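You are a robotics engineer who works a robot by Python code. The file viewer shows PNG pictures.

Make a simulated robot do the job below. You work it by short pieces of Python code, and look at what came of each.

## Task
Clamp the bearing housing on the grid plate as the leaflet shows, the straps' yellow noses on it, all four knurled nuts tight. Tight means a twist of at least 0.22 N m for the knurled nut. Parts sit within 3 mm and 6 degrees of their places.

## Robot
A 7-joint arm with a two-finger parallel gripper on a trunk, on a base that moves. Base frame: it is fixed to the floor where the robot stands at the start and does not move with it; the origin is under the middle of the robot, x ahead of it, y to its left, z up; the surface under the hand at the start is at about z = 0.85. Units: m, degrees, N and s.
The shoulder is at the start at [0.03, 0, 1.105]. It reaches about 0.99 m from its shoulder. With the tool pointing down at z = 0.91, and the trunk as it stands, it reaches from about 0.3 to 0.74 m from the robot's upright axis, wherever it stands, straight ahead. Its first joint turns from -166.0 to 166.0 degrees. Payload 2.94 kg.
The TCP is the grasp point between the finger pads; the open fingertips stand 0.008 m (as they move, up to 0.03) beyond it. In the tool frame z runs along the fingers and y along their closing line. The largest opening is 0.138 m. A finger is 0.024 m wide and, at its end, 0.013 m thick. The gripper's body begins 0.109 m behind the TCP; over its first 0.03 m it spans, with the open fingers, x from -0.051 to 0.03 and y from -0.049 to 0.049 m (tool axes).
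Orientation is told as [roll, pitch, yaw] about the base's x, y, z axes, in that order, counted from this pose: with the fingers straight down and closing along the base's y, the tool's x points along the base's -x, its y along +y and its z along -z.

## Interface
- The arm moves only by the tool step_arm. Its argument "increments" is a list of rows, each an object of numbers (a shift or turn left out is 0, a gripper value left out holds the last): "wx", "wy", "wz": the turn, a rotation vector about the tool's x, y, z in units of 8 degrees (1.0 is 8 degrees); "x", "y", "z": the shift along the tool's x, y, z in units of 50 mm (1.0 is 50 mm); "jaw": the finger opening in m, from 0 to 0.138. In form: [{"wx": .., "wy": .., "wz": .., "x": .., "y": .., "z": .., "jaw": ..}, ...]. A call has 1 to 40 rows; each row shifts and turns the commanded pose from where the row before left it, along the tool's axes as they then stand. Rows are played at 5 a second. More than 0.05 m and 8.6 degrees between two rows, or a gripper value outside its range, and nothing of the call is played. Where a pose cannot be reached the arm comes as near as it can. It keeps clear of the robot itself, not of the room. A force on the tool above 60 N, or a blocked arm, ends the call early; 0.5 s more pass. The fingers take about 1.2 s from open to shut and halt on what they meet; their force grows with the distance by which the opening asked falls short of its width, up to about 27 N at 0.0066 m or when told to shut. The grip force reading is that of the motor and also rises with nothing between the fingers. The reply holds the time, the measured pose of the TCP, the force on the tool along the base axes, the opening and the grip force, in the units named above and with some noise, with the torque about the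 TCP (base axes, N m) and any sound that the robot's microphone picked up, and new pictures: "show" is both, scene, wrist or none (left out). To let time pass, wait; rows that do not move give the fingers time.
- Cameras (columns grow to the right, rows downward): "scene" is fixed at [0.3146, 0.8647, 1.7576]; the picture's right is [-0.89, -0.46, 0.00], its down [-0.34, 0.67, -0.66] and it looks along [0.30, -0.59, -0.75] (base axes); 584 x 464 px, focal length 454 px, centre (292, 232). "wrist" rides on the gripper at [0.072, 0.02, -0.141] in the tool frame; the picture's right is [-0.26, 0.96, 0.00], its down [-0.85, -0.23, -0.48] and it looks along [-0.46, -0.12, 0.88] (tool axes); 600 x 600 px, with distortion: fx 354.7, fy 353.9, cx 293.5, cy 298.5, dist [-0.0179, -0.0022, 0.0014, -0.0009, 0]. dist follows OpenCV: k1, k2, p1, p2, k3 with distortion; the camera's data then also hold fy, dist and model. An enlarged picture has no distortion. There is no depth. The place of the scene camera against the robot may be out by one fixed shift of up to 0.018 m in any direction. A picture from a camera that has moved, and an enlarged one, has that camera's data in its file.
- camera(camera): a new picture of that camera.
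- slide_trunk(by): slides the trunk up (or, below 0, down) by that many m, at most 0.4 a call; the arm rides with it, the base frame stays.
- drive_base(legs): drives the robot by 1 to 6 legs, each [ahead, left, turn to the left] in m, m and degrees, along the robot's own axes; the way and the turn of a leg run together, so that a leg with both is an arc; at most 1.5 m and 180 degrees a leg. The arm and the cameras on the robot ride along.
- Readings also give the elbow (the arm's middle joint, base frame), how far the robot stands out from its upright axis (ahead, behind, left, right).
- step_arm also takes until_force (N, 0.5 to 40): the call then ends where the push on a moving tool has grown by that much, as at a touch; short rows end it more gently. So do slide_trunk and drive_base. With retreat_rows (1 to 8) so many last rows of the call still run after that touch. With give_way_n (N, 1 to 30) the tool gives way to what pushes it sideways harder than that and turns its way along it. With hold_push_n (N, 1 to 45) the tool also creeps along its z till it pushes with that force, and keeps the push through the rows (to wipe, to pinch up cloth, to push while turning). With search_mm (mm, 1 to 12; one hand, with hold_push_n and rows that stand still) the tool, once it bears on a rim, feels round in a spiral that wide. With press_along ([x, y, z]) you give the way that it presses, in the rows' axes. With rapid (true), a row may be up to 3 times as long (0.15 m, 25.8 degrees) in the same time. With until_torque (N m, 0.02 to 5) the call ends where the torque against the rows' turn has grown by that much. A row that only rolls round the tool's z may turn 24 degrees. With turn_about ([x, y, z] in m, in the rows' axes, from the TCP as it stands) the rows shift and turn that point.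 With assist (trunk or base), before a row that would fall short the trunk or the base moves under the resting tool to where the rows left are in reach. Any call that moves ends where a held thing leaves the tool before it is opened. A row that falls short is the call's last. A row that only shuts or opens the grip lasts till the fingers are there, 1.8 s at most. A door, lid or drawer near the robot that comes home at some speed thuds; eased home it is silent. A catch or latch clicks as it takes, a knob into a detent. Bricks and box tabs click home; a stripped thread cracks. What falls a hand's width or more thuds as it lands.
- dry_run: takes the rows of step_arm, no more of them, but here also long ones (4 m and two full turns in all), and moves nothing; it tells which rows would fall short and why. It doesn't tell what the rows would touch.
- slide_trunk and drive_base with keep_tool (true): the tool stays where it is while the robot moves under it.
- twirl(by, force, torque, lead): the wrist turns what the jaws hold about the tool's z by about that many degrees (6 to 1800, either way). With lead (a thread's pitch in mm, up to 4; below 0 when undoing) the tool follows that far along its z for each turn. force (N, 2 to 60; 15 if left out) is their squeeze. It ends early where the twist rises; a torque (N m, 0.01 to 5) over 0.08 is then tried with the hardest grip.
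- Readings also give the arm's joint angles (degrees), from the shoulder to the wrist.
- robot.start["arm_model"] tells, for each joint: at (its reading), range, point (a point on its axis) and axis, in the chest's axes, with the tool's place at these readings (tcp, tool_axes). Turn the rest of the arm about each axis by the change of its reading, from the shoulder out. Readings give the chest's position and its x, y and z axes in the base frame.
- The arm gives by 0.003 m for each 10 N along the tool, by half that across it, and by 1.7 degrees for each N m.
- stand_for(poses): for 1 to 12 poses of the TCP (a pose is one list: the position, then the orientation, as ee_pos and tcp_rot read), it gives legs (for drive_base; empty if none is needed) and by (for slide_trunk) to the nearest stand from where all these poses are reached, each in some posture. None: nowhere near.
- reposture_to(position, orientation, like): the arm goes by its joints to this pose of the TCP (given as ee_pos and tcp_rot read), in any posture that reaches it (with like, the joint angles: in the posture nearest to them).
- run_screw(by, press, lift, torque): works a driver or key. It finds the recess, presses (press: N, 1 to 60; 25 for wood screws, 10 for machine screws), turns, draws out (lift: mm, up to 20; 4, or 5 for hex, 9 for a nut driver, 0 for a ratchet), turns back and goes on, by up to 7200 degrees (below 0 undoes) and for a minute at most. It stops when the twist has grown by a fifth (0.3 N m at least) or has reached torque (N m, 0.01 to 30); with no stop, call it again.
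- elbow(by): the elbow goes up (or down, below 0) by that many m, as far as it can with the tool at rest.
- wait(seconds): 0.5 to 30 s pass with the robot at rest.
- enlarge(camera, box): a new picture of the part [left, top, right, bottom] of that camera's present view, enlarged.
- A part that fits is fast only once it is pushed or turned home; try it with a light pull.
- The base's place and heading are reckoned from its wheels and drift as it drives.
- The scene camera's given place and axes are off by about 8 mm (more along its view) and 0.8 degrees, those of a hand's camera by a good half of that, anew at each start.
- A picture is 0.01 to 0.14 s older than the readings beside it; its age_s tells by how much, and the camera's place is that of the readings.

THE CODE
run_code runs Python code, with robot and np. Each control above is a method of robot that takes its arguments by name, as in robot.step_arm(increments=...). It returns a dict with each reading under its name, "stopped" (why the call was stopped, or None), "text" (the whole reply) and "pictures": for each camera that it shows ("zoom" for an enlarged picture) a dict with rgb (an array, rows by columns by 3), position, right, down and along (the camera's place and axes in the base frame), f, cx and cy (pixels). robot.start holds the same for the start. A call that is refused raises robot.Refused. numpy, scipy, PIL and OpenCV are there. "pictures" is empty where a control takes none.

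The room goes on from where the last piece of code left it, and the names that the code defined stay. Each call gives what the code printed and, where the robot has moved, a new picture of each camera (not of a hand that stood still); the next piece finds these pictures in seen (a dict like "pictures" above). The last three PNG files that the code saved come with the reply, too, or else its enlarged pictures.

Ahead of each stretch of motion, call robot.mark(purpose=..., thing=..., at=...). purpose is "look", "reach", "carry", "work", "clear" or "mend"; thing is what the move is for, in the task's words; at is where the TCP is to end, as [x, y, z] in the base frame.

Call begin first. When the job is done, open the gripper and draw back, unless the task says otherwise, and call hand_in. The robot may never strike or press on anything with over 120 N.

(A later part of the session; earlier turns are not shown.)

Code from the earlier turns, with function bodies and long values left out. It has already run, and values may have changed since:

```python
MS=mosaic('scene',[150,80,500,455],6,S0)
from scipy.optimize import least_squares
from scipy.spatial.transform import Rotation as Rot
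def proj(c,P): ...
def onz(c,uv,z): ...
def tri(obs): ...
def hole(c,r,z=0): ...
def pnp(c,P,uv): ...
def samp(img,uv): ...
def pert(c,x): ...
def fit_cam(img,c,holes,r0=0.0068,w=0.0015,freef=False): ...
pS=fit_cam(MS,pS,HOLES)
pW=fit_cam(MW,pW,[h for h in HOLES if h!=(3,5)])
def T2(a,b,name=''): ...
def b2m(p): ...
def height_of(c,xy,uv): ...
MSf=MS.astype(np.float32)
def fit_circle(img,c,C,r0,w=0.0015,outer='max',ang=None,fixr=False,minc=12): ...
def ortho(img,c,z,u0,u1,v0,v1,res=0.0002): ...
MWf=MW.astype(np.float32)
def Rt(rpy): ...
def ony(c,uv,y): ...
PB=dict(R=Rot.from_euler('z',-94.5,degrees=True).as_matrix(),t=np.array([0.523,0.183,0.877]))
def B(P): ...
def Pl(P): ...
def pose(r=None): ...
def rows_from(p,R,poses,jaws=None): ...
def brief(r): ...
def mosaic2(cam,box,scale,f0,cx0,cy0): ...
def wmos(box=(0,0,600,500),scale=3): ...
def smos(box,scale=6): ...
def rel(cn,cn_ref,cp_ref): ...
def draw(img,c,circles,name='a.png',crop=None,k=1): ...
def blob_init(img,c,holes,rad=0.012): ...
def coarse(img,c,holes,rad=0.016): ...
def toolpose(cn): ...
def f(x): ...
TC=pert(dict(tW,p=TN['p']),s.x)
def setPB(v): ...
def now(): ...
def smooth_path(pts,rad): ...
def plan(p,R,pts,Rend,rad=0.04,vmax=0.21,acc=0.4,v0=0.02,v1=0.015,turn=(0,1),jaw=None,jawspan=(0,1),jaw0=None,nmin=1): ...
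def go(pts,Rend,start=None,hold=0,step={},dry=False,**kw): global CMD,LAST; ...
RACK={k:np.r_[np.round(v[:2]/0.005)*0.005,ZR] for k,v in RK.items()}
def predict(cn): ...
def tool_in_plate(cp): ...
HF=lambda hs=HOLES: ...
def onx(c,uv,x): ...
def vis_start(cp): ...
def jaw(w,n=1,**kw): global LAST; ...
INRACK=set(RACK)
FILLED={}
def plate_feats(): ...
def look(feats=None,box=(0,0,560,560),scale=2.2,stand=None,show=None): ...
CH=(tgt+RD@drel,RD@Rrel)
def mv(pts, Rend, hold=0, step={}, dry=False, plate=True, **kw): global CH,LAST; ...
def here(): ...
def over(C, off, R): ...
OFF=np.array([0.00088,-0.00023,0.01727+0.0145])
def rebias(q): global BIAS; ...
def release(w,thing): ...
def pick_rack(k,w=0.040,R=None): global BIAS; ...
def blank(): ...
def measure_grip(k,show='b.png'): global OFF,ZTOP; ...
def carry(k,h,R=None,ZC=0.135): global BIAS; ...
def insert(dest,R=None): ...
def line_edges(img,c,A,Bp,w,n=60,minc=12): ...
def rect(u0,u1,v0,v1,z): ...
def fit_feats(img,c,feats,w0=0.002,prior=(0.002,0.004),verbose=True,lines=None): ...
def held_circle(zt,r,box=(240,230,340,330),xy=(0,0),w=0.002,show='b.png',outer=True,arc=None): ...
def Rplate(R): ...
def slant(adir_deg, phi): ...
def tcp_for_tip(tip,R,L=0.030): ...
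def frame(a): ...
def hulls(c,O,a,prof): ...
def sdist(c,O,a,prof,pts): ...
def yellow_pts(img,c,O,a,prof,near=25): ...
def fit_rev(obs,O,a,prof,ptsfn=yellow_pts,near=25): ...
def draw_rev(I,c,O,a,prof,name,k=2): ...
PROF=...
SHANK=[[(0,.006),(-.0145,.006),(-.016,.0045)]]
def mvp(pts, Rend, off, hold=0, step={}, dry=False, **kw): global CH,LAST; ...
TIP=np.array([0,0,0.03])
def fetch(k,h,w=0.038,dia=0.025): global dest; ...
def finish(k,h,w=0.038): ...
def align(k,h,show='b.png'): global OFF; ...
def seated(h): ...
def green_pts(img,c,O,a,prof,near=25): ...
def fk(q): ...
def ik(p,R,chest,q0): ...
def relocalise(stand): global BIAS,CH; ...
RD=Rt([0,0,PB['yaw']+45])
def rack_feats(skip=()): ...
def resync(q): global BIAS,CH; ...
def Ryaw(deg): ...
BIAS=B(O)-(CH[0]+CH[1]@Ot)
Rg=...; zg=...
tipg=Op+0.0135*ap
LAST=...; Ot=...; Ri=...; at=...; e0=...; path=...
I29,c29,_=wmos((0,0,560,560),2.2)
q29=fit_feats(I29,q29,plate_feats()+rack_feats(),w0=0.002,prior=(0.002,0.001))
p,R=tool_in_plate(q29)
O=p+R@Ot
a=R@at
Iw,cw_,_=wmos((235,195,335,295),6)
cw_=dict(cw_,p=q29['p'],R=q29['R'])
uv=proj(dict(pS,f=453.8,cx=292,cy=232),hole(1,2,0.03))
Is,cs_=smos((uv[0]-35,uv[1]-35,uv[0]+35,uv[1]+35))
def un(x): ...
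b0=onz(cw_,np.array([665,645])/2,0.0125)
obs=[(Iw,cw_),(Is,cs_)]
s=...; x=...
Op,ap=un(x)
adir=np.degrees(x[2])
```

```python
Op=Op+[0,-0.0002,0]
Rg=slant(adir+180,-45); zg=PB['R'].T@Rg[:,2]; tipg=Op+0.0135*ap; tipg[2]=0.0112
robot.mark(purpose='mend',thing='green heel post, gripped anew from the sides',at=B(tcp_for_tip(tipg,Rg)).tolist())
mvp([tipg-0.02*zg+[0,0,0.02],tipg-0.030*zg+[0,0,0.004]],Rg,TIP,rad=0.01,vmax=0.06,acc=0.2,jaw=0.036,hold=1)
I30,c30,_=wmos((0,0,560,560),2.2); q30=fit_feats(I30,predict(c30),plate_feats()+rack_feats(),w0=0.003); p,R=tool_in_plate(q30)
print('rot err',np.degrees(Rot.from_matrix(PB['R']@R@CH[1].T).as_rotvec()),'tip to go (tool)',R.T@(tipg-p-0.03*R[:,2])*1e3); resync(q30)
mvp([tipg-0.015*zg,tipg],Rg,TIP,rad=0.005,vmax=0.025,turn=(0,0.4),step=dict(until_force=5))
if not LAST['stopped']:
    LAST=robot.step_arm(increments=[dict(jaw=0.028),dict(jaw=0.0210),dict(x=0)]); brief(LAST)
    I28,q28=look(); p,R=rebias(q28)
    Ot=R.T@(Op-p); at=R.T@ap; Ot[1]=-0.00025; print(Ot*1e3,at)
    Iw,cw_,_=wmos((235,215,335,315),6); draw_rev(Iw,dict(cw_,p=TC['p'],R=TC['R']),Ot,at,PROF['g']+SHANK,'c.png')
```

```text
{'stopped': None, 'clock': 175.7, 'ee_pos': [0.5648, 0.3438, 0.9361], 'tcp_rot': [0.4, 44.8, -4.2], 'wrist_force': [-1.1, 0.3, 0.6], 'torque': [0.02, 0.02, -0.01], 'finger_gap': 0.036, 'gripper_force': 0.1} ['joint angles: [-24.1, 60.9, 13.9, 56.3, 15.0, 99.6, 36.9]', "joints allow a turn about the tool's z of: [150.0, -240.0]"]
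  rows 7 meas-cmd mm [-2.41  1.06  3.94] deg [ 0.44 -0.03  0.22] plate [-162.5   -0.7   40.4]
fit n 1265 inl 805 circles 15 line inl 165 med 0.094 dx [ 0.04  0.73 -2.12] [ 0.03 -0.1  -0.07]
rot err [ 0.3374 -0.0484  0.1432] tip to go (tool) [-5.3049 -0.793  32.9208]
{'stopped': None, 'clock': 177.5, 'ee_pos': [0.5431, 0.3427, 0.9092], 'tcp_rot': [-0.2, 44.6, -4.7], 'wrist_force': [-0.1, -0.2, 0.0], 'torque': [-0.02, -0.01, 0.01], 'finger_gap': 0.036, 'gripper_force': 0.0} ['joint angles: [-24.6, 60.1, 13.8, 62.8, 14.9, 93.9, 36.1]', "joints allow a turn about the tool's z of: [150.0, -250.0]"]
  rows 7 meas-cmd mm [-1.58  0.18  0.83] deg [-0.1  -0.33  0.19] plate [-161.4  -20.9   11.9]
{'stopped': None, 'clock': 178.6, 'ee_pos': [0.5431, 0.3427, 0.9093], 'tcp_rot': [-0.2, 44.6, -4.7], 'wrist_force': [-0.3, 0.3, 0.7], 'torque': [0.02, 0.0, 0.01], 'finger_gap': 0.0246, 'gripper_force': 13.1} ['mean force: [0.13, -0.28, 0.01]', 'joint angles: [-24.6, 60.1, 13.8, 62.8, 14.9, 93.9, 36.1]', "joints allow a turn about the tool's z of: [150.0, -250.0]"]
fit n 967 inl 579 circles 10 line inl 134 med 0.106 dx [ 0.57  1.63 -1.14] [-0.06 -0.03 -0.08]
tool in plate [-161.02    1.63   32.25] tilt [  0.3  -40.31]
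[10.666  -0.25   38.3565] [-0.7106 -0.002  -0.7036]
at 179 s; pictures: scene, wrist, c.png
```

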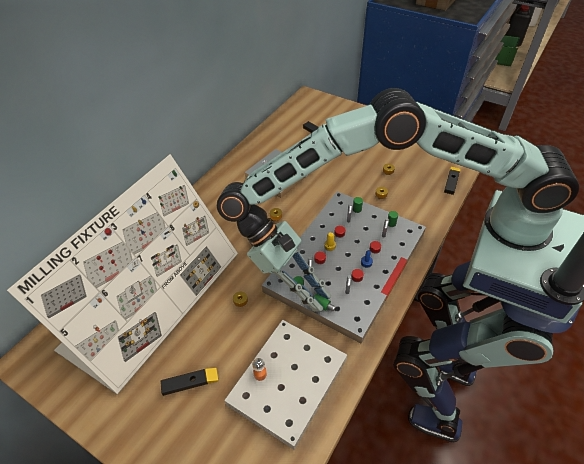

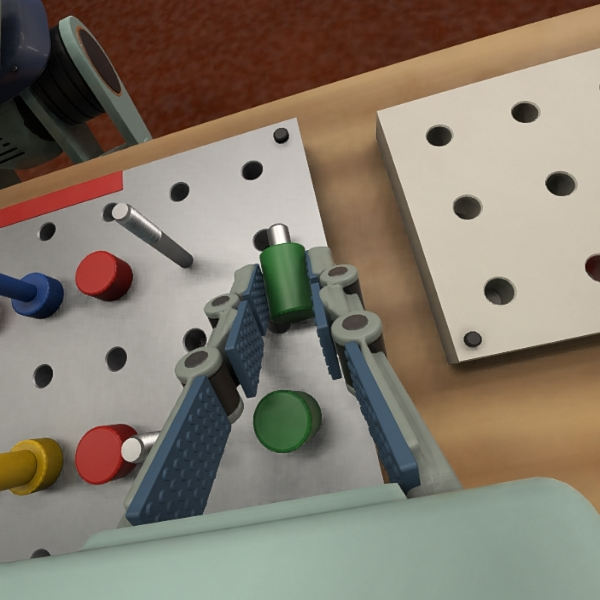

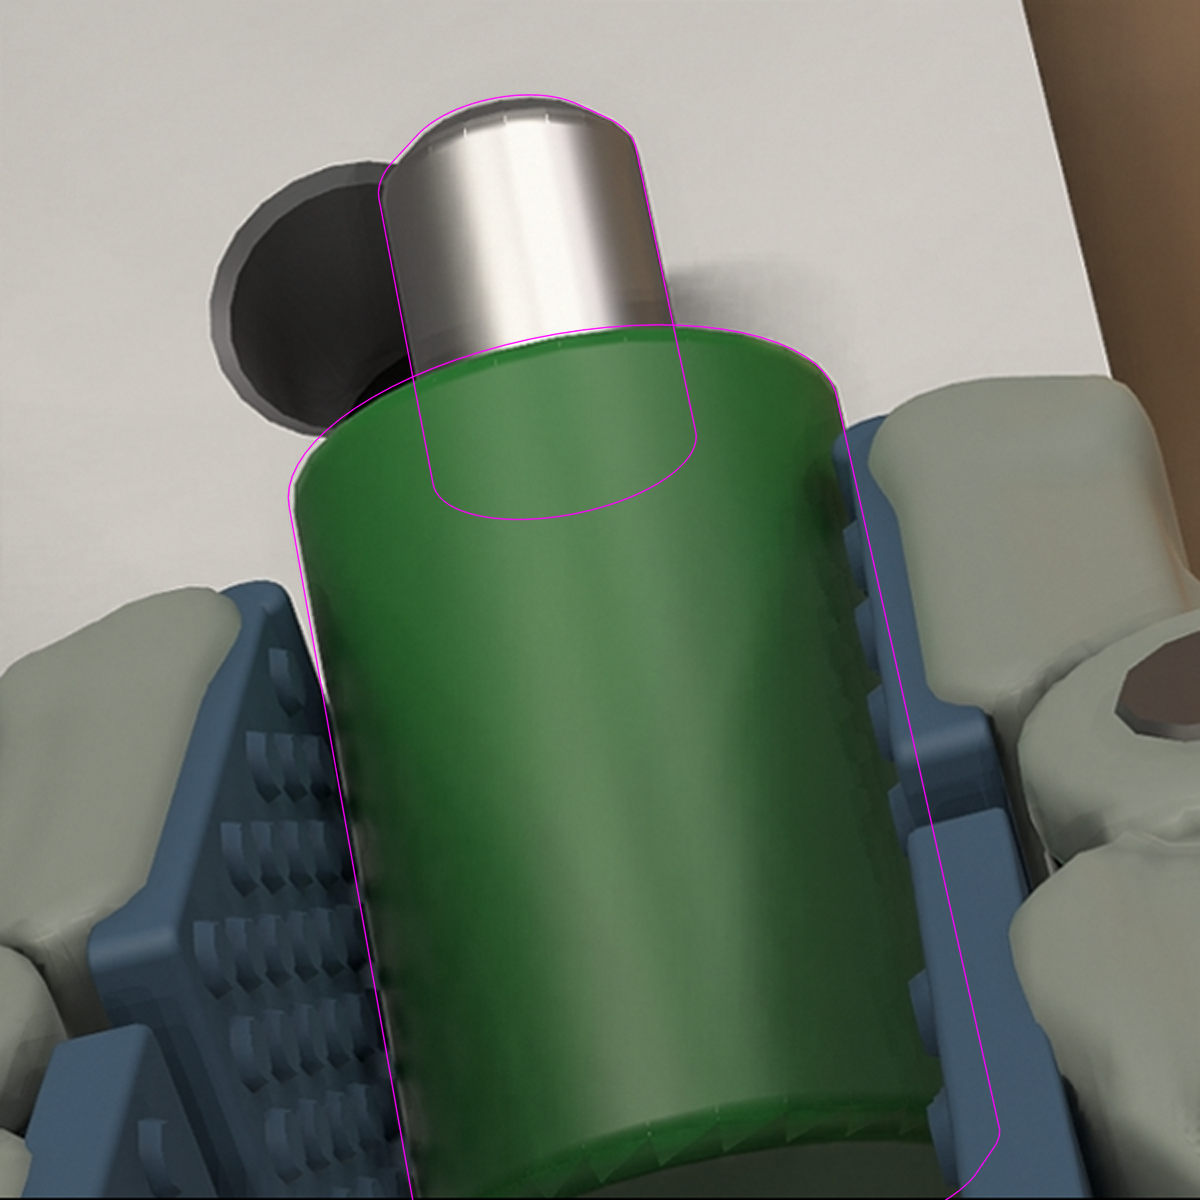

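```python
Ri=slant(90,45.2); s0=Pl(CH[0]+CH[1]@TIP+BIAS); e0=hole(1,2,0.027)+PB['R'].T@Ri@(TIP-Ot)
path=[[s0[0],s0[1],0.045],[e0[0],e0[1],0.045],e0]
robot.mark(purpose='mend',thing='green heel post, to its hole',at=B(tcp_for_tip(e0-[0,0,0.027],Ri)).tolist())
mvp(path,Ri,TIP,rad=[(0.025,0.012),(0.012,0.004)],turn=(0.15,0.95),vmax=0.06,acc=0.2,hold=1,nmin=21)
I29,c29,_=wmos((0,0,560,560),2.2)
q29=fit_feats(I29,predict(c29),plate_feats()+rack_feats(),w0=0.004,prior=(0.002,0.0005)); q29=fit_feats(I29,q29,plate_feats()+rack_feats(),w0=0.002,prior=(0.002,0.001))
draw(I29,q29,[f[:2] for f in plate_feats()+rack_feats() if (np.array(f[0])-q29['p'])@q29['R'][:,2]>0.05],'c.png')
p,R=tool_in_plate(q29); O=p+R@Ot; a=R@at; print(O*1e3,a)
Iw,cw_,_=wmos((235,195,335,295),6); cw_=dict(cw_,p=q29['p'],R=q29['R'])
uv=proj(dict(pS,f=453.8,cx=292,cy=232),hole(1,2,0.03)); Is,cs_=smos((uv[0]-35,uv[1]-35,uv[0]+35,uv[1]+35))
draw_rev(Iw,cw_,O,a,PROF['g']+SHANK,'a.png'); draw_rev(Is,cs_,O,a,PROF['g']+SHANK,'b.png',3)
```

```text
{'stopped': None, 'clock': 183.3, 'ee_pos': [0.4716, 0.3395, 0.9379], 'tcp_rot': [0.1, -45.0, -4.9], 'wrist_force': [0.5, 0.4, -1.4], 'torque': [-0.01, 0.01, -0.02], 'finger_gap': 0.0246, 'gripper_force': 12.8} ['joint angles: [-88.8, 24.4, -14.8, 127.7, -67.0, 42.3, 137.5]', "joints allow a turn about the tool's z of: [40.0, -310.0]"]
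  rows 22 meas-cmd mm [-1.47 -0.31  0.5 ] deg [0.1  0.1  0.12] plate [-150.4  -49.7   41.1]
fit n 962 inl 463 circles 7 line inl 137 med 0.162 dx [-0.71 -1.04 -1.08] [ 0.01  0.01 -0.01]
fit n 967 inl 463 circles 6 line inl 143 med 0.163 dx [-0.01  0.02 -0.  ] [-0. -0. -0.]
[-150.8824  -52.3678   26.5562] [0.0037 0.0032 1.    ]
at 183 s; pictures: scene, wrist, c.png, a.png, b.png
```

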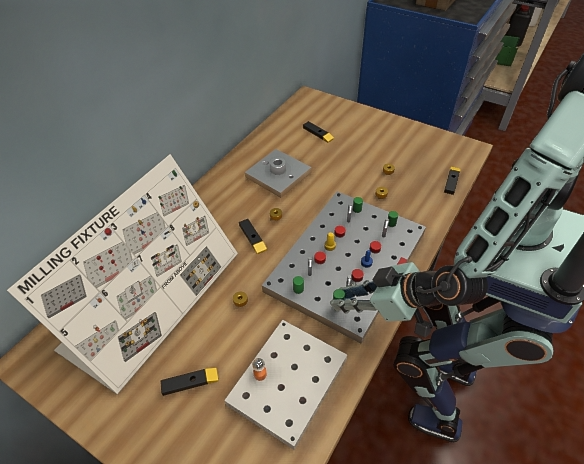

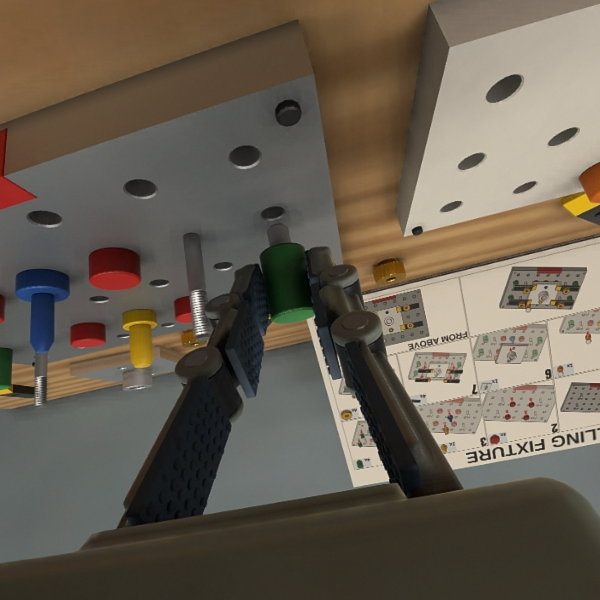

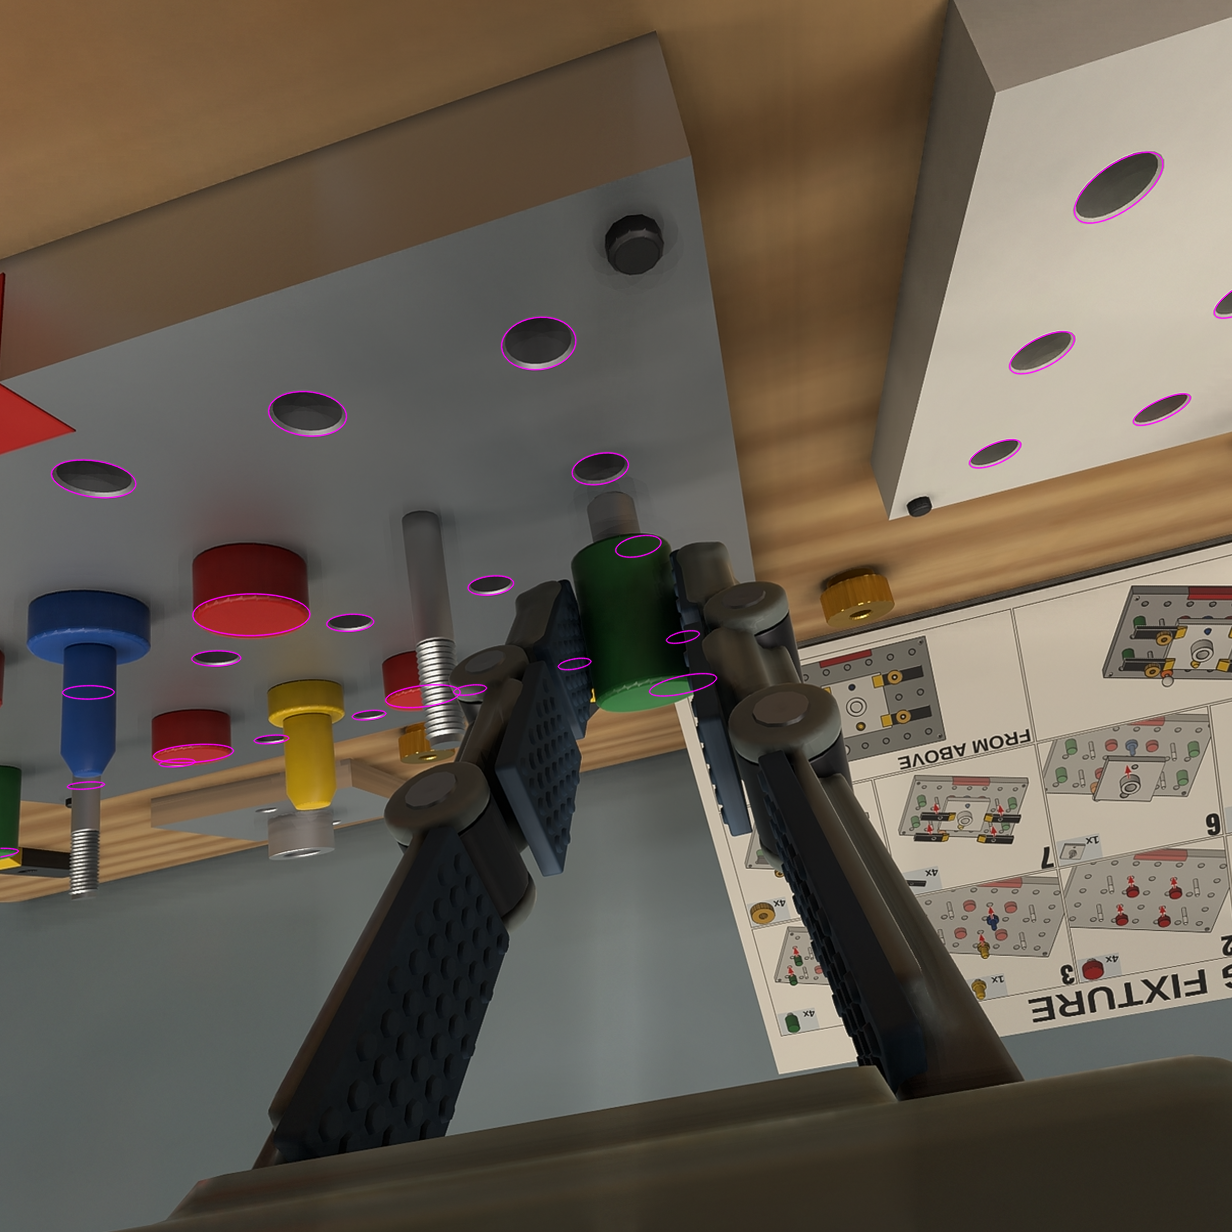

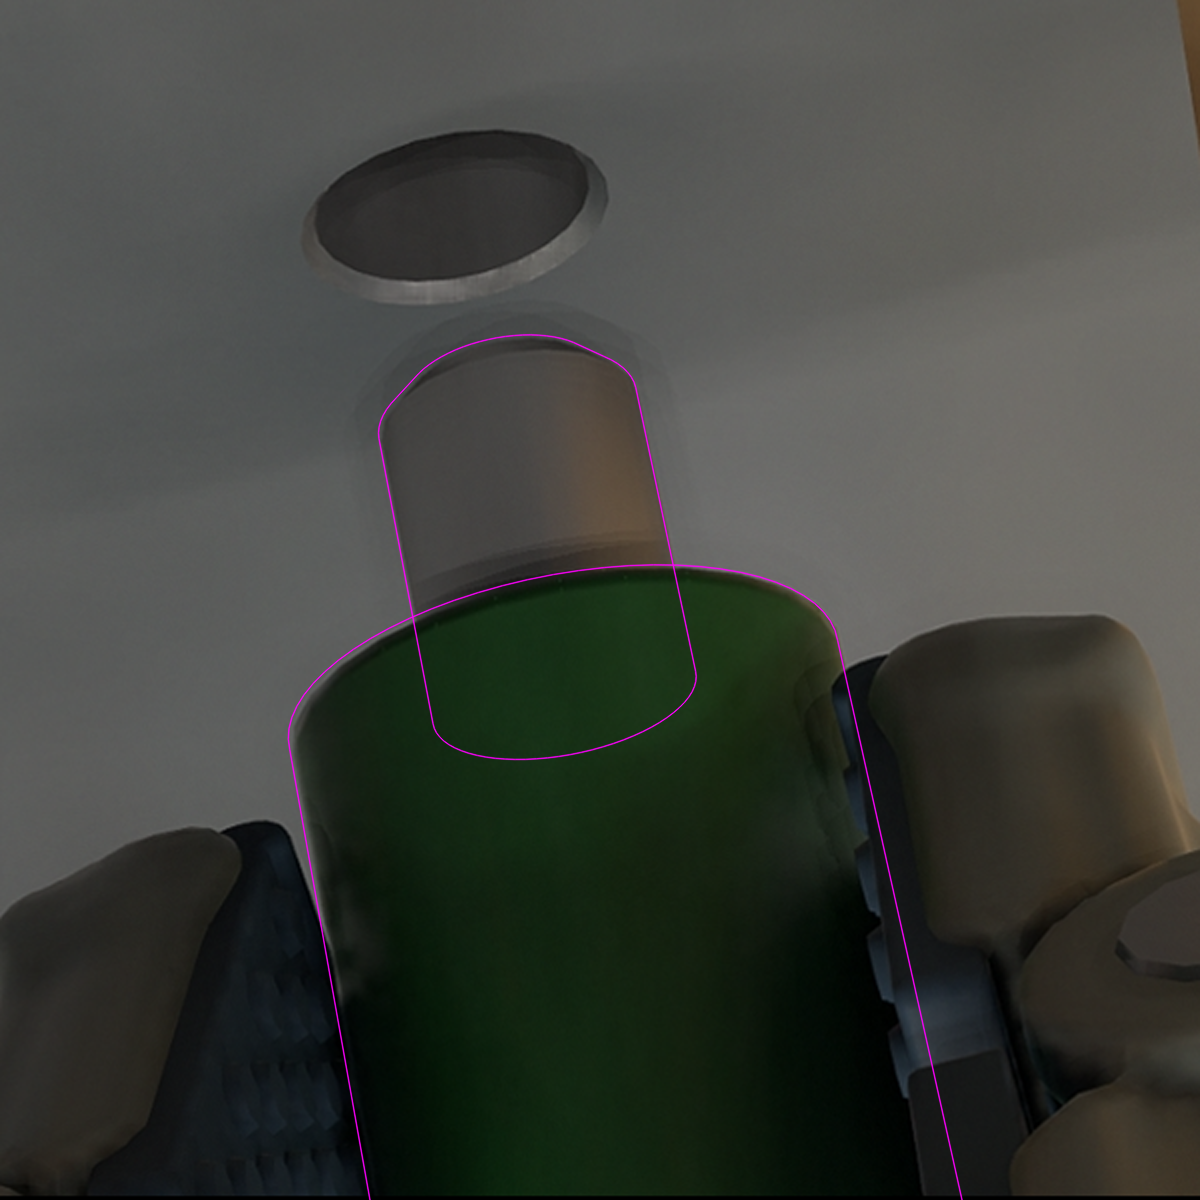

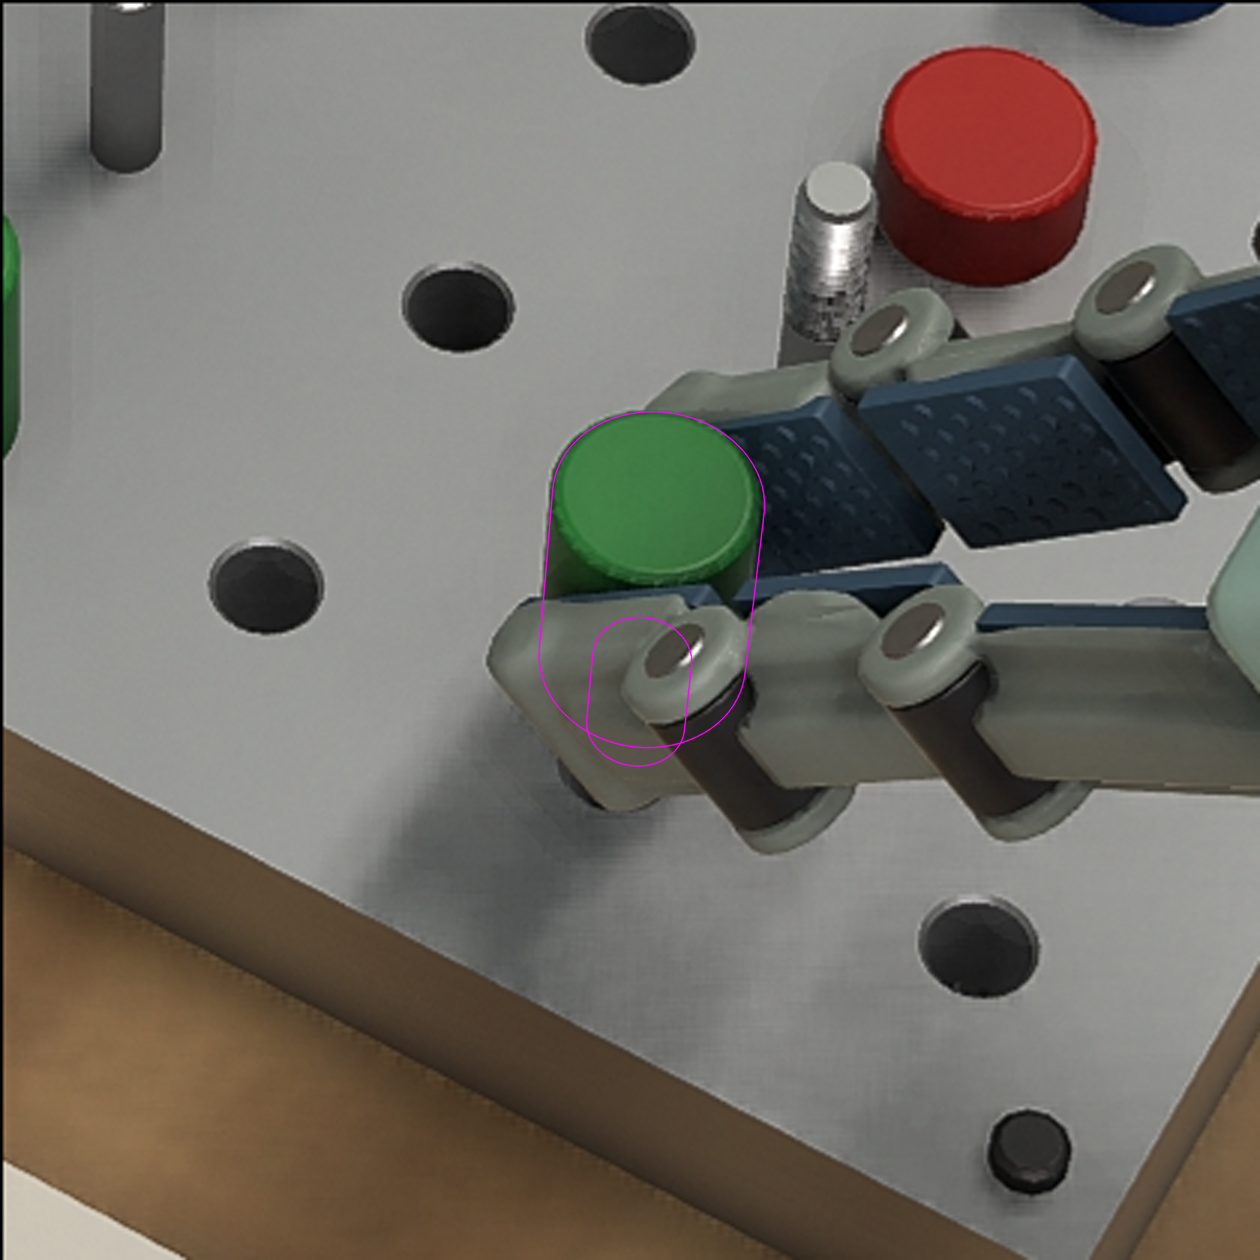

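```python
BIAS=B(O+[0.0001,0.0004,0])-(CH[0]+CH[1]@Ot)
mvp([hole(1,2,0.019),hole(1,2,-0.0012)],CH[1],Ot,rad=0.003,vmax=0.025,hold=2,step=dict(until_force=8))
I31,c31,_=wmos((0,0,560,560),2.2); q31=fit_feats(I31,predict(c31),plate_feats()+rack_feats(),w0=0.004,prior=(0.002,0.0005)); q31=fit_feats(I31,q31,plate_feats()+rack_feats(),w0=0.002,prior=(0.002,0.001))
p,R=tool_in_plate(q31); print('base by hand',(p+R@Ot)*1e3)
Is,cs_=smos((uv[0]-35,uv[1]-35,uv[0]+35,uv[1]+35)); draw_rev(Is,cs_,hole(1,2),np.array([0,0,1.]),PROF['g'],'b.png',3)
```

```text
{'stopped': None, 'clock': 185.1, 'ee_pos': [0.4741, 0.3382, 0.9099], 'tcp_rot': [0.0, -45.5, -5.0], 'wrist_force': [-0.4, 0.6, 2.9], 'torque': [-0.01, -0.05, 0.0], 'finger_gap': 0.0246, 'gripper_force': 12.4} ['mean force: [0.78, -0.23, 2.72]', 'joint angles: [-89.2, 28.7, -15.5, 128.0, -70.8, 40.0, 143.5]', "joints allow a turn about the tool's z of: [30.0, -320.0]"]
  rows 8 meas-cmd mm [-2.86  0.16  0.85] deg [ 0.07 -0.28  0.1 ] plate [-149.7  -50.6    0.3]
fit n 782 inl 326 circles 3 line inl 105 med 0.207 dx [ 0.1   0.93 -0.02] [-0.1   0.04 -0.03]
fit n 785 inl 328 circles 3 line inl 106 med 0.214 dx [0.01 0.01 0.03] [-0.01  0.    0.  ]
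base by hand [-149.6014  -49.8236   -0.005 ]
at 185 s; pictures: scene, wrist, b.png
```

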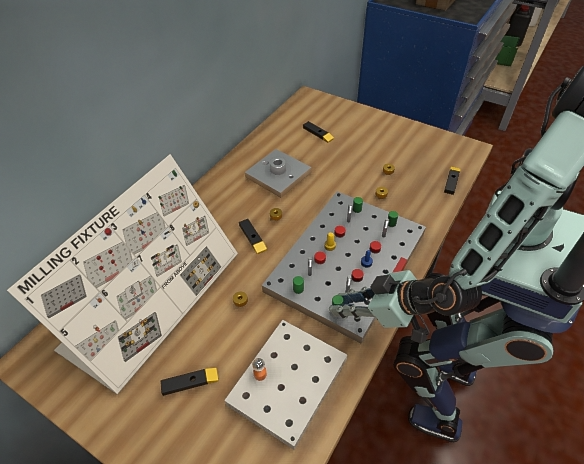

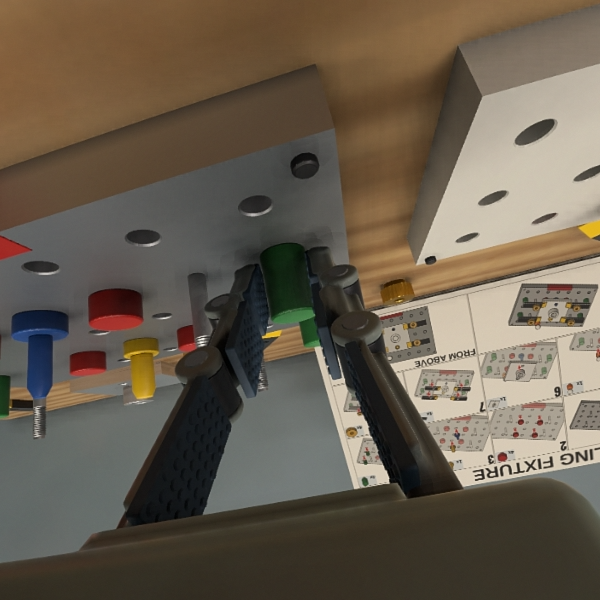

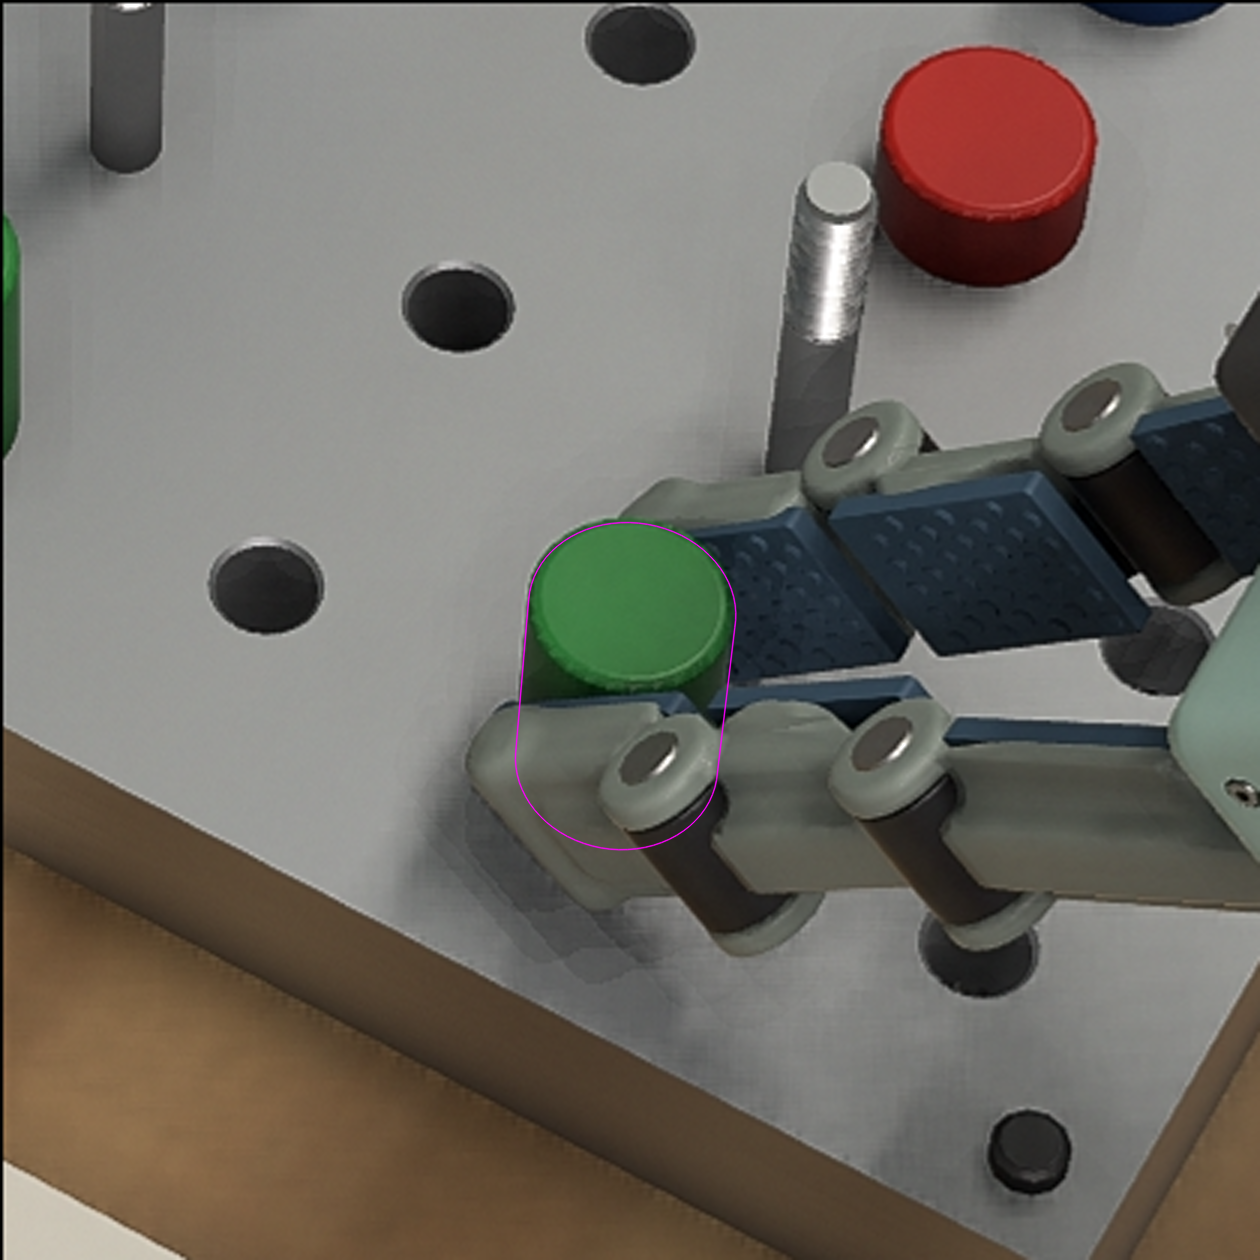

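```python
FILLED[(1,2)]='g4'; resync(q31)
release(0.035,'green heel post')
s0=Pl(CH[0]+CH[1]@TIP); g=RACK['o']+[0,0,0.0035]
robot.mark(purpose='reach',thing='tooling ball',at=B(g+[0,0,0.03]).tolist())
path=[[s0[0],s0[1]-0.008,0.10],[g[0],g[1],0.10],g]
mvp(path,RD,TIP,rad=[(0.04,0.04),(0.04,0.028)],turn=(0.15,0.7),jaw=0.042,jawspan=(0.3,1),acc=0.3,vmax=0.17,dry=True)
mvp(path,RD,TIP,rad=[(0.04,0.04),(0.04,0.028)],turn=(0.15,0.7),jaw=0.042,jawspan=(0.3,1),acc=0.3,vmax=0.17)
I,q=look(plate_feats()+rack_feats(['o'])); p,R=tool_in_plate(q); o=R.T@(g-p); print(o*1e3)
HARC=True; HEXTRA=[(0.018,0.013)]; ARC=np.radians(np.linspace(-55,55,48))
if abs(o[1])<0.002 and abs(o[0])<0.004:
    jaw(0.0215,2); measure_grip('o')
```

```text
{'stopped': None, 'clock': 186.1, 'ee_pos': [0.4741, 0.3381, 0.9099], 'tcp_rot': [0.1, -45.3, -4.9], 'wrist_force': [0.2, 0.0, 0.1], 'torque': [-0.03, -0.02, 0.03], 'finger_gap': 0.0354, 'gripper_force': 0.1} ['mean force: [-0.2, -0.18, 0.19]', 'joint angles: [-89.1, 28.6, -15.4, 128.0, -70.6, 39.9, 143.1]', "joints allow a turn about the tool's z of: [30.0, -320.0]"]
18 every row is in reach
{'stopped': None, 'clock': 190.0, 'ee_pos': [0.5705, 0.5444, 0.9042], 'tcp_rot': [-0.3, -0.1, -50.2], 'wrist_force': [0.0, 0.2, -0.4], 'torque': [-0.01, -0.01, 0.01], 'finger_gap': 0.0418, 'gripper_force': 0.1} ['joint angles: [-54.2, 60.5, 2.8, 47.6, -2.5, 72.3, 106.3]', "joints allow a turn about the tool's z of: [70.0, -300.0]"]
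  rows 18 meas-cmd mm [ 1.06 -2.2  -0.84] deg [-0.24  0.24 -0.2 ] plate [-362.8   11.1   -1.3]
fit n 807 inl 405 circles 6 line inl 154 med 0.149 dx [-1.42 -0.39  0.09] [-0.05 -0.06 -0.1 ]
tool in plate [-364.1    10.61   28.8 ] tilt [ 0.32 -0.27]
[ 1.0874  0.4062 29.2945]
{'stopped': None, 'clock': 191.2, 'ee_pos': [0.5705, 0.5445, 0.9047], 'tcp_rot': [-0.3, -0.1, -50.2], 'wrist_force': [-0.3, -0.3, 0.5], 'torque': [0.04, 0.02, -0.04], 'finger_gap': 0.0262, 'gripper_force': 15.7} ['mean force: [-0.18, -0.05, 0.13]', 'joint angles: [-54.2, 60.5, 2.8, 47.6, -2.5, 72.3, 106.4]', "joints allow a turn about the tool's z of: [70.0, -300.0]"]
fit n 810 inl 387 circles 6 line inl 137 med 0.158 dx [-1.22 -0.63 -0.39] [-0.03 -0.01 -0.1 ]
tool in plate [-364.21   10.38   28.74] tilt [ 0.23 -0.22]
expected [ 0.8356  0.4664 32.7426] bias [ 0.3129 -0.8193 -0.7552]
held centre (tool) [ 0.51 -0.13 32.74] r 13.0 0.033 48
at 191 s; pictures: scene, wrist, b.png
```

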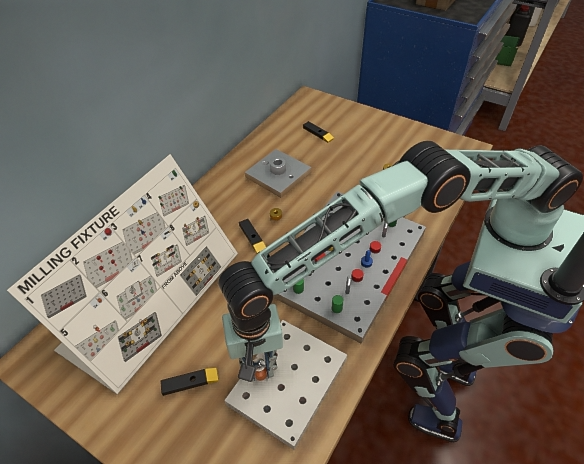

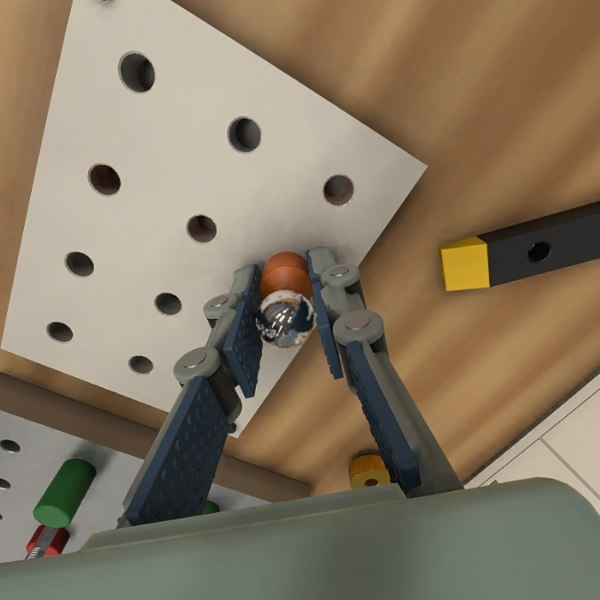

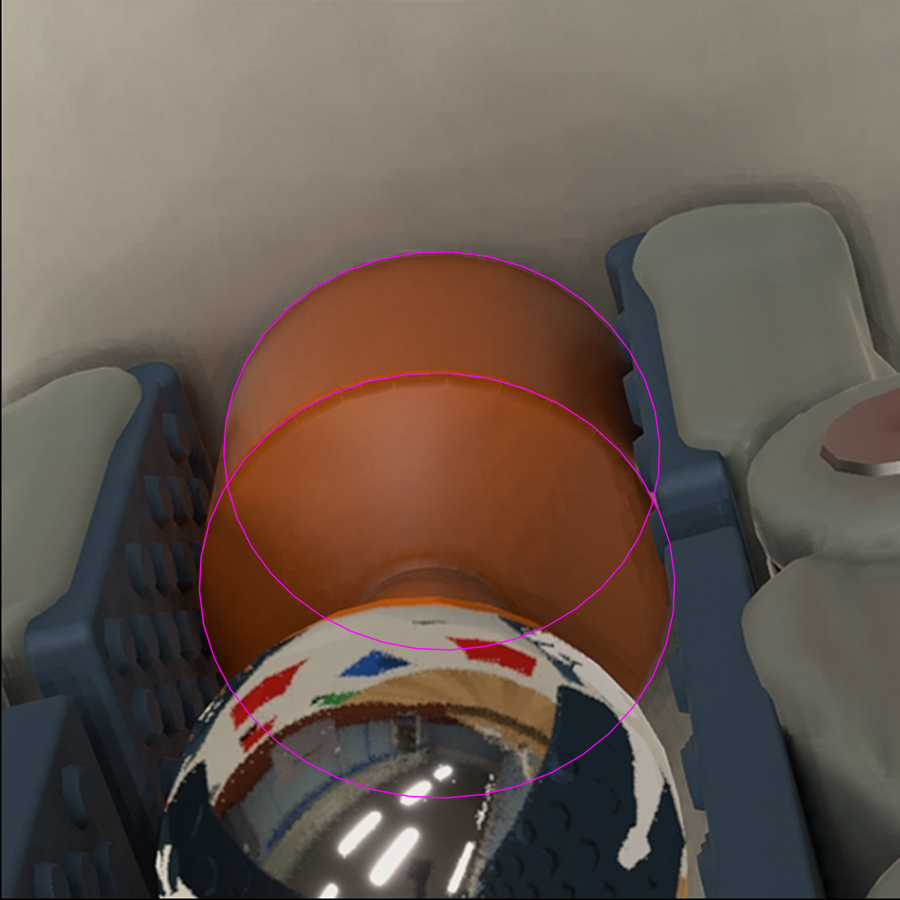

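```python
INRACK.discard('o'); s=here(); d=over(hole(5,5),OFF,RD); Z=OFF[2]+0.036
robot.mark(purpose='carry',thing='tooling ball',at=B(d).tolist())
mv([[s[0],s[1],Z],[-0.22,0.108,Z],[-0.02,0.108,Z],[d[0],d[1],Z],d+[0,0,0.026]],RD,rad=[(0.014,0.025),0.05,0.03,(0.025,0.01)],vmax=0.16,acc=0.25,hold=1)
if not LAST['stopped']: dest=align('o',(5,5))
```

```text
{'stopped': None, 'clock': 195.2, 'ee_pos': [0.6253, 0.1239, 0.9362], 'tcp_rot': [-0.3, -0.1, -50.2], 'wrist_force': [0.4, -0.9, -1.5], 'torque': [0.0, 0.01, 0.0], 'finger_gap': 0.0262, 'gripper_force': 15.9} ['joint angles: [-16.7, 24.1, 0.3, 108.7, -0.4, 47.5, 67.3]', "joints allow a turn about the tool's z of: [150.0, -290.0]"]
  rows 19 meas-cmd mm [ 0.44 -0.86  0.57] deg [-0.3   0.19 -0.18] plate [ 50.3 100.6  60.1]
fit n 571 inl 371 circles 6 line inl 58 med 0.067 dx [-0.75 -0.11 -0.47] [-0.07  0.09 -0.04]
tool in plate [ 49.34 100.24  59.44] tilt [ 0.23 -0.24]
held centre (tool) [ 0.53 -0.12 32.74] r 13.0 0.022 48
off hole [-0.8156 -0.3581 26.6948] bias [ 0.1847  0.1201 -0.0617]
at 195 s; pictures: scene, wrist, b.png
```

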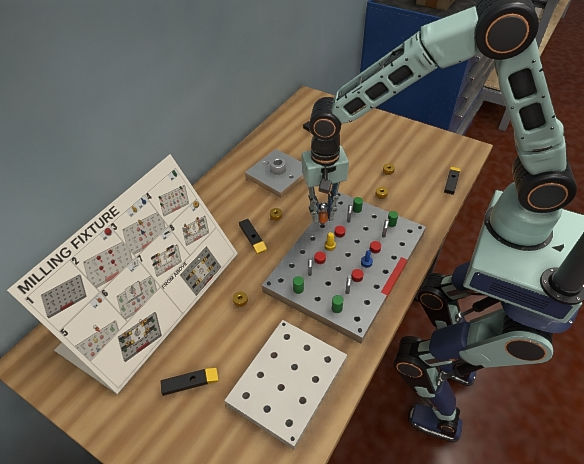

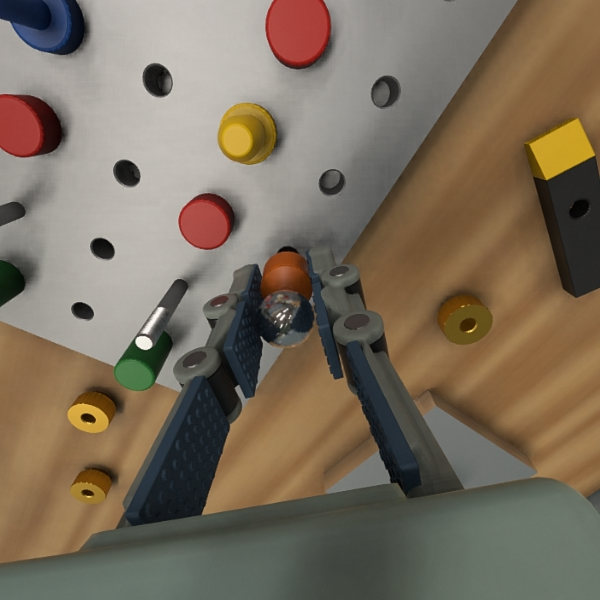

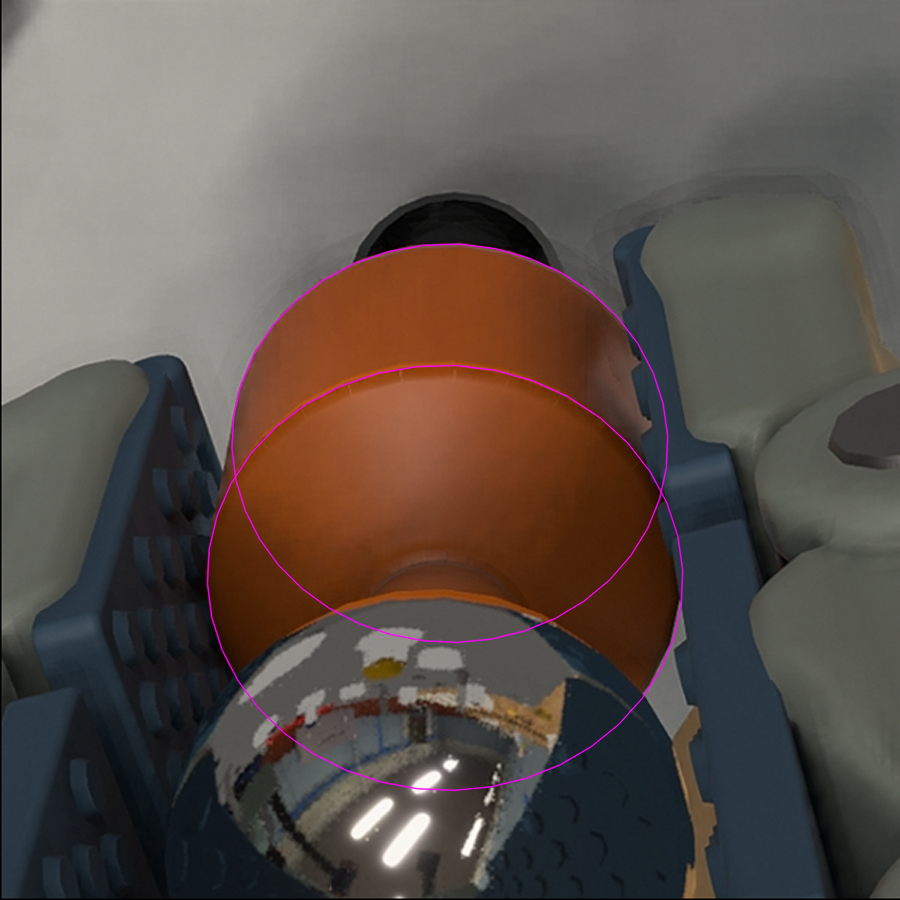

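```python
insert(dest); ok=seated((5,5))
def fit_rect(obs,ctr,ang,hx,hy,z,w0=0.002,free=('z',)):
    x=np.array([ctr[0],ctr[1],np.radians(ang),hx,hy,z])
    def corners(x):
        c,s=np.cos(x[2]),np.sin(x[2]); return [np.array([x[0]+c*a*x[3]-s*b*x[4],x[1]+s*a*x[3]+c*b*x[4],x[5]]) for a,b in ((-1,-1),(1,-1),(1,1),(-1,1))]
    x0=x.copy()
    for w in (w0,0.001):
        D=[]; C=corners(x)
        for I,c in obs:
            for i in range(4):
                e,_=line_edges(I,c,C[i],C[(i+1)%4],w,minc=6)
                if len(e): D.append((c,i,e))
        def f(x):
            C=corners(x); o=[]
            for c,i,e in D:
                d=C[(i+1)%4]-C[i]; d/=np.linalg.norm(d); o.append((onz(c,e,x[5])-C[i])@[d[1],-d[0],0]*1e3)
            return np.r_[np.concatenate(o),(x[3:]-x0[3:])*(100 if free else 1e5)]
        s=least_squares(f,x,loss='cauchy',f_scale=0.15,x_scale=[1e-3,1e-3,.01,1e-3,1e-3,1e-3]); x=s.x
    print('rect',np.round(x[:2]*1e3,2),round(np.degrees(x[2]),2),np.round(x[3:]*1e3,2),'med',round(np.median(abs(s.fun)),3),len(s.fun))
    return x
obs=[(MSf,pS),(MWf,pW)]
HX=fit_rect(obs,(0.1855,0.3258),-7.9,0.07,0.07,-0.0082)
def tri_circle(obs,C,r,w=0.0015,outer='max'):
    o=[];rs=[]
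    for I,c in obs:
        a=fit_circle(I,c,C,r,w,outer=outer,minc=6); o.append((c,proj(c,a[0]))); rs.append(round(a[1]*1e3,2))
    P,e=tri(o); print('circle',np.round(P*1e3,2),rs,round(e[0]*1e3,2)); return P
th=HX[2]; vdir=np.array([-np.sin(th),np.cos(th),0]); c0=np.array([HX[0],HX[1],HX[5]])
tri_circle(obs,c0-0.05*vdir,0.0072); tri_circle(obs[:1]+obs[:1],c0+0.05*vdir,0.0102) if False else print(fit_circle(MSf,pS,c0+0.05*vdir,0.0102,outer='max'))
tri_circle(obs,c0+[0,0,0.028],0.023); tri_circle(obs,c0+[0,0,0.028],0.014)
uv=proj(pS,c0).astype(int); _=draw(MS,pS,[(c0-0.05*vdir,0.0072),(c0+0.05*vdir,0.0102),(c0+[0,0,0.028],0.023),(c0,0.023),(c0+[0,0,0.028],0.014)],'a.png',crop=(uv[0]-220,uv[1]-170,uv[0]+220,uv[1]+190),k=3)
```

```text
{'stopped': None, 'clock': 197.0, 'ee_pos': [0.6263, 0.1246, 0.9097], 'tcp_rot': [-0.3, -0.1, -50.2], 'wrist_force': [0.1, 1.1, 3.5], 'torque': [-0.04, 0.07, 0.01], 'finger_gap': 0.0262, 'gripper_force': 15.8} ['mean force: [-0.37, -0.24, 3.87]', 'joint angles: [-16.7, 26.9, 0.2, 109.6, -0.4, 43.8, 67.2]', "joints allow a turn about the tool's z of: [160.0, -290.0]"]
  rows 8 meas-cmd mm [ 0.69 -0.12  2.58] deg [-0.28  0.29 -0.12] plate [ 50.4 101.1  33.4]
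fit n 498 inl 336 circles 6 line inl 55 med 0.053 dx [-0.23 -0.05 -0.69] [ 0.03  0.02 -0.11]
tool in plate [ 50.14 101.01  32.68] tilt [ 0.28 -0.23]
seat error [ 0.0053  0.4185 -0.059 ]
rect [185.21 325.81] -7.85 [70.02 70.01 -7.99] med 0.078 483
circle [178.37 276.26  -7.93] [np.float64(7.4), np.float64(7.5)] 0.04
(array([ 0.1921,  0.3753, -0.008 ]), np.float64(0.010296300400190347), np.float64(0.11588354554285113), 47)
circle [185.27 325.64  19.68] [np.float64(22.87), np.float64(22.83)] 0.0
circle [185.11 325.65  20.2 ] [np.float64(13.63), np.float64(13.64)] 0.03
at 197 s; pictures: scene, wrist, a.png
```

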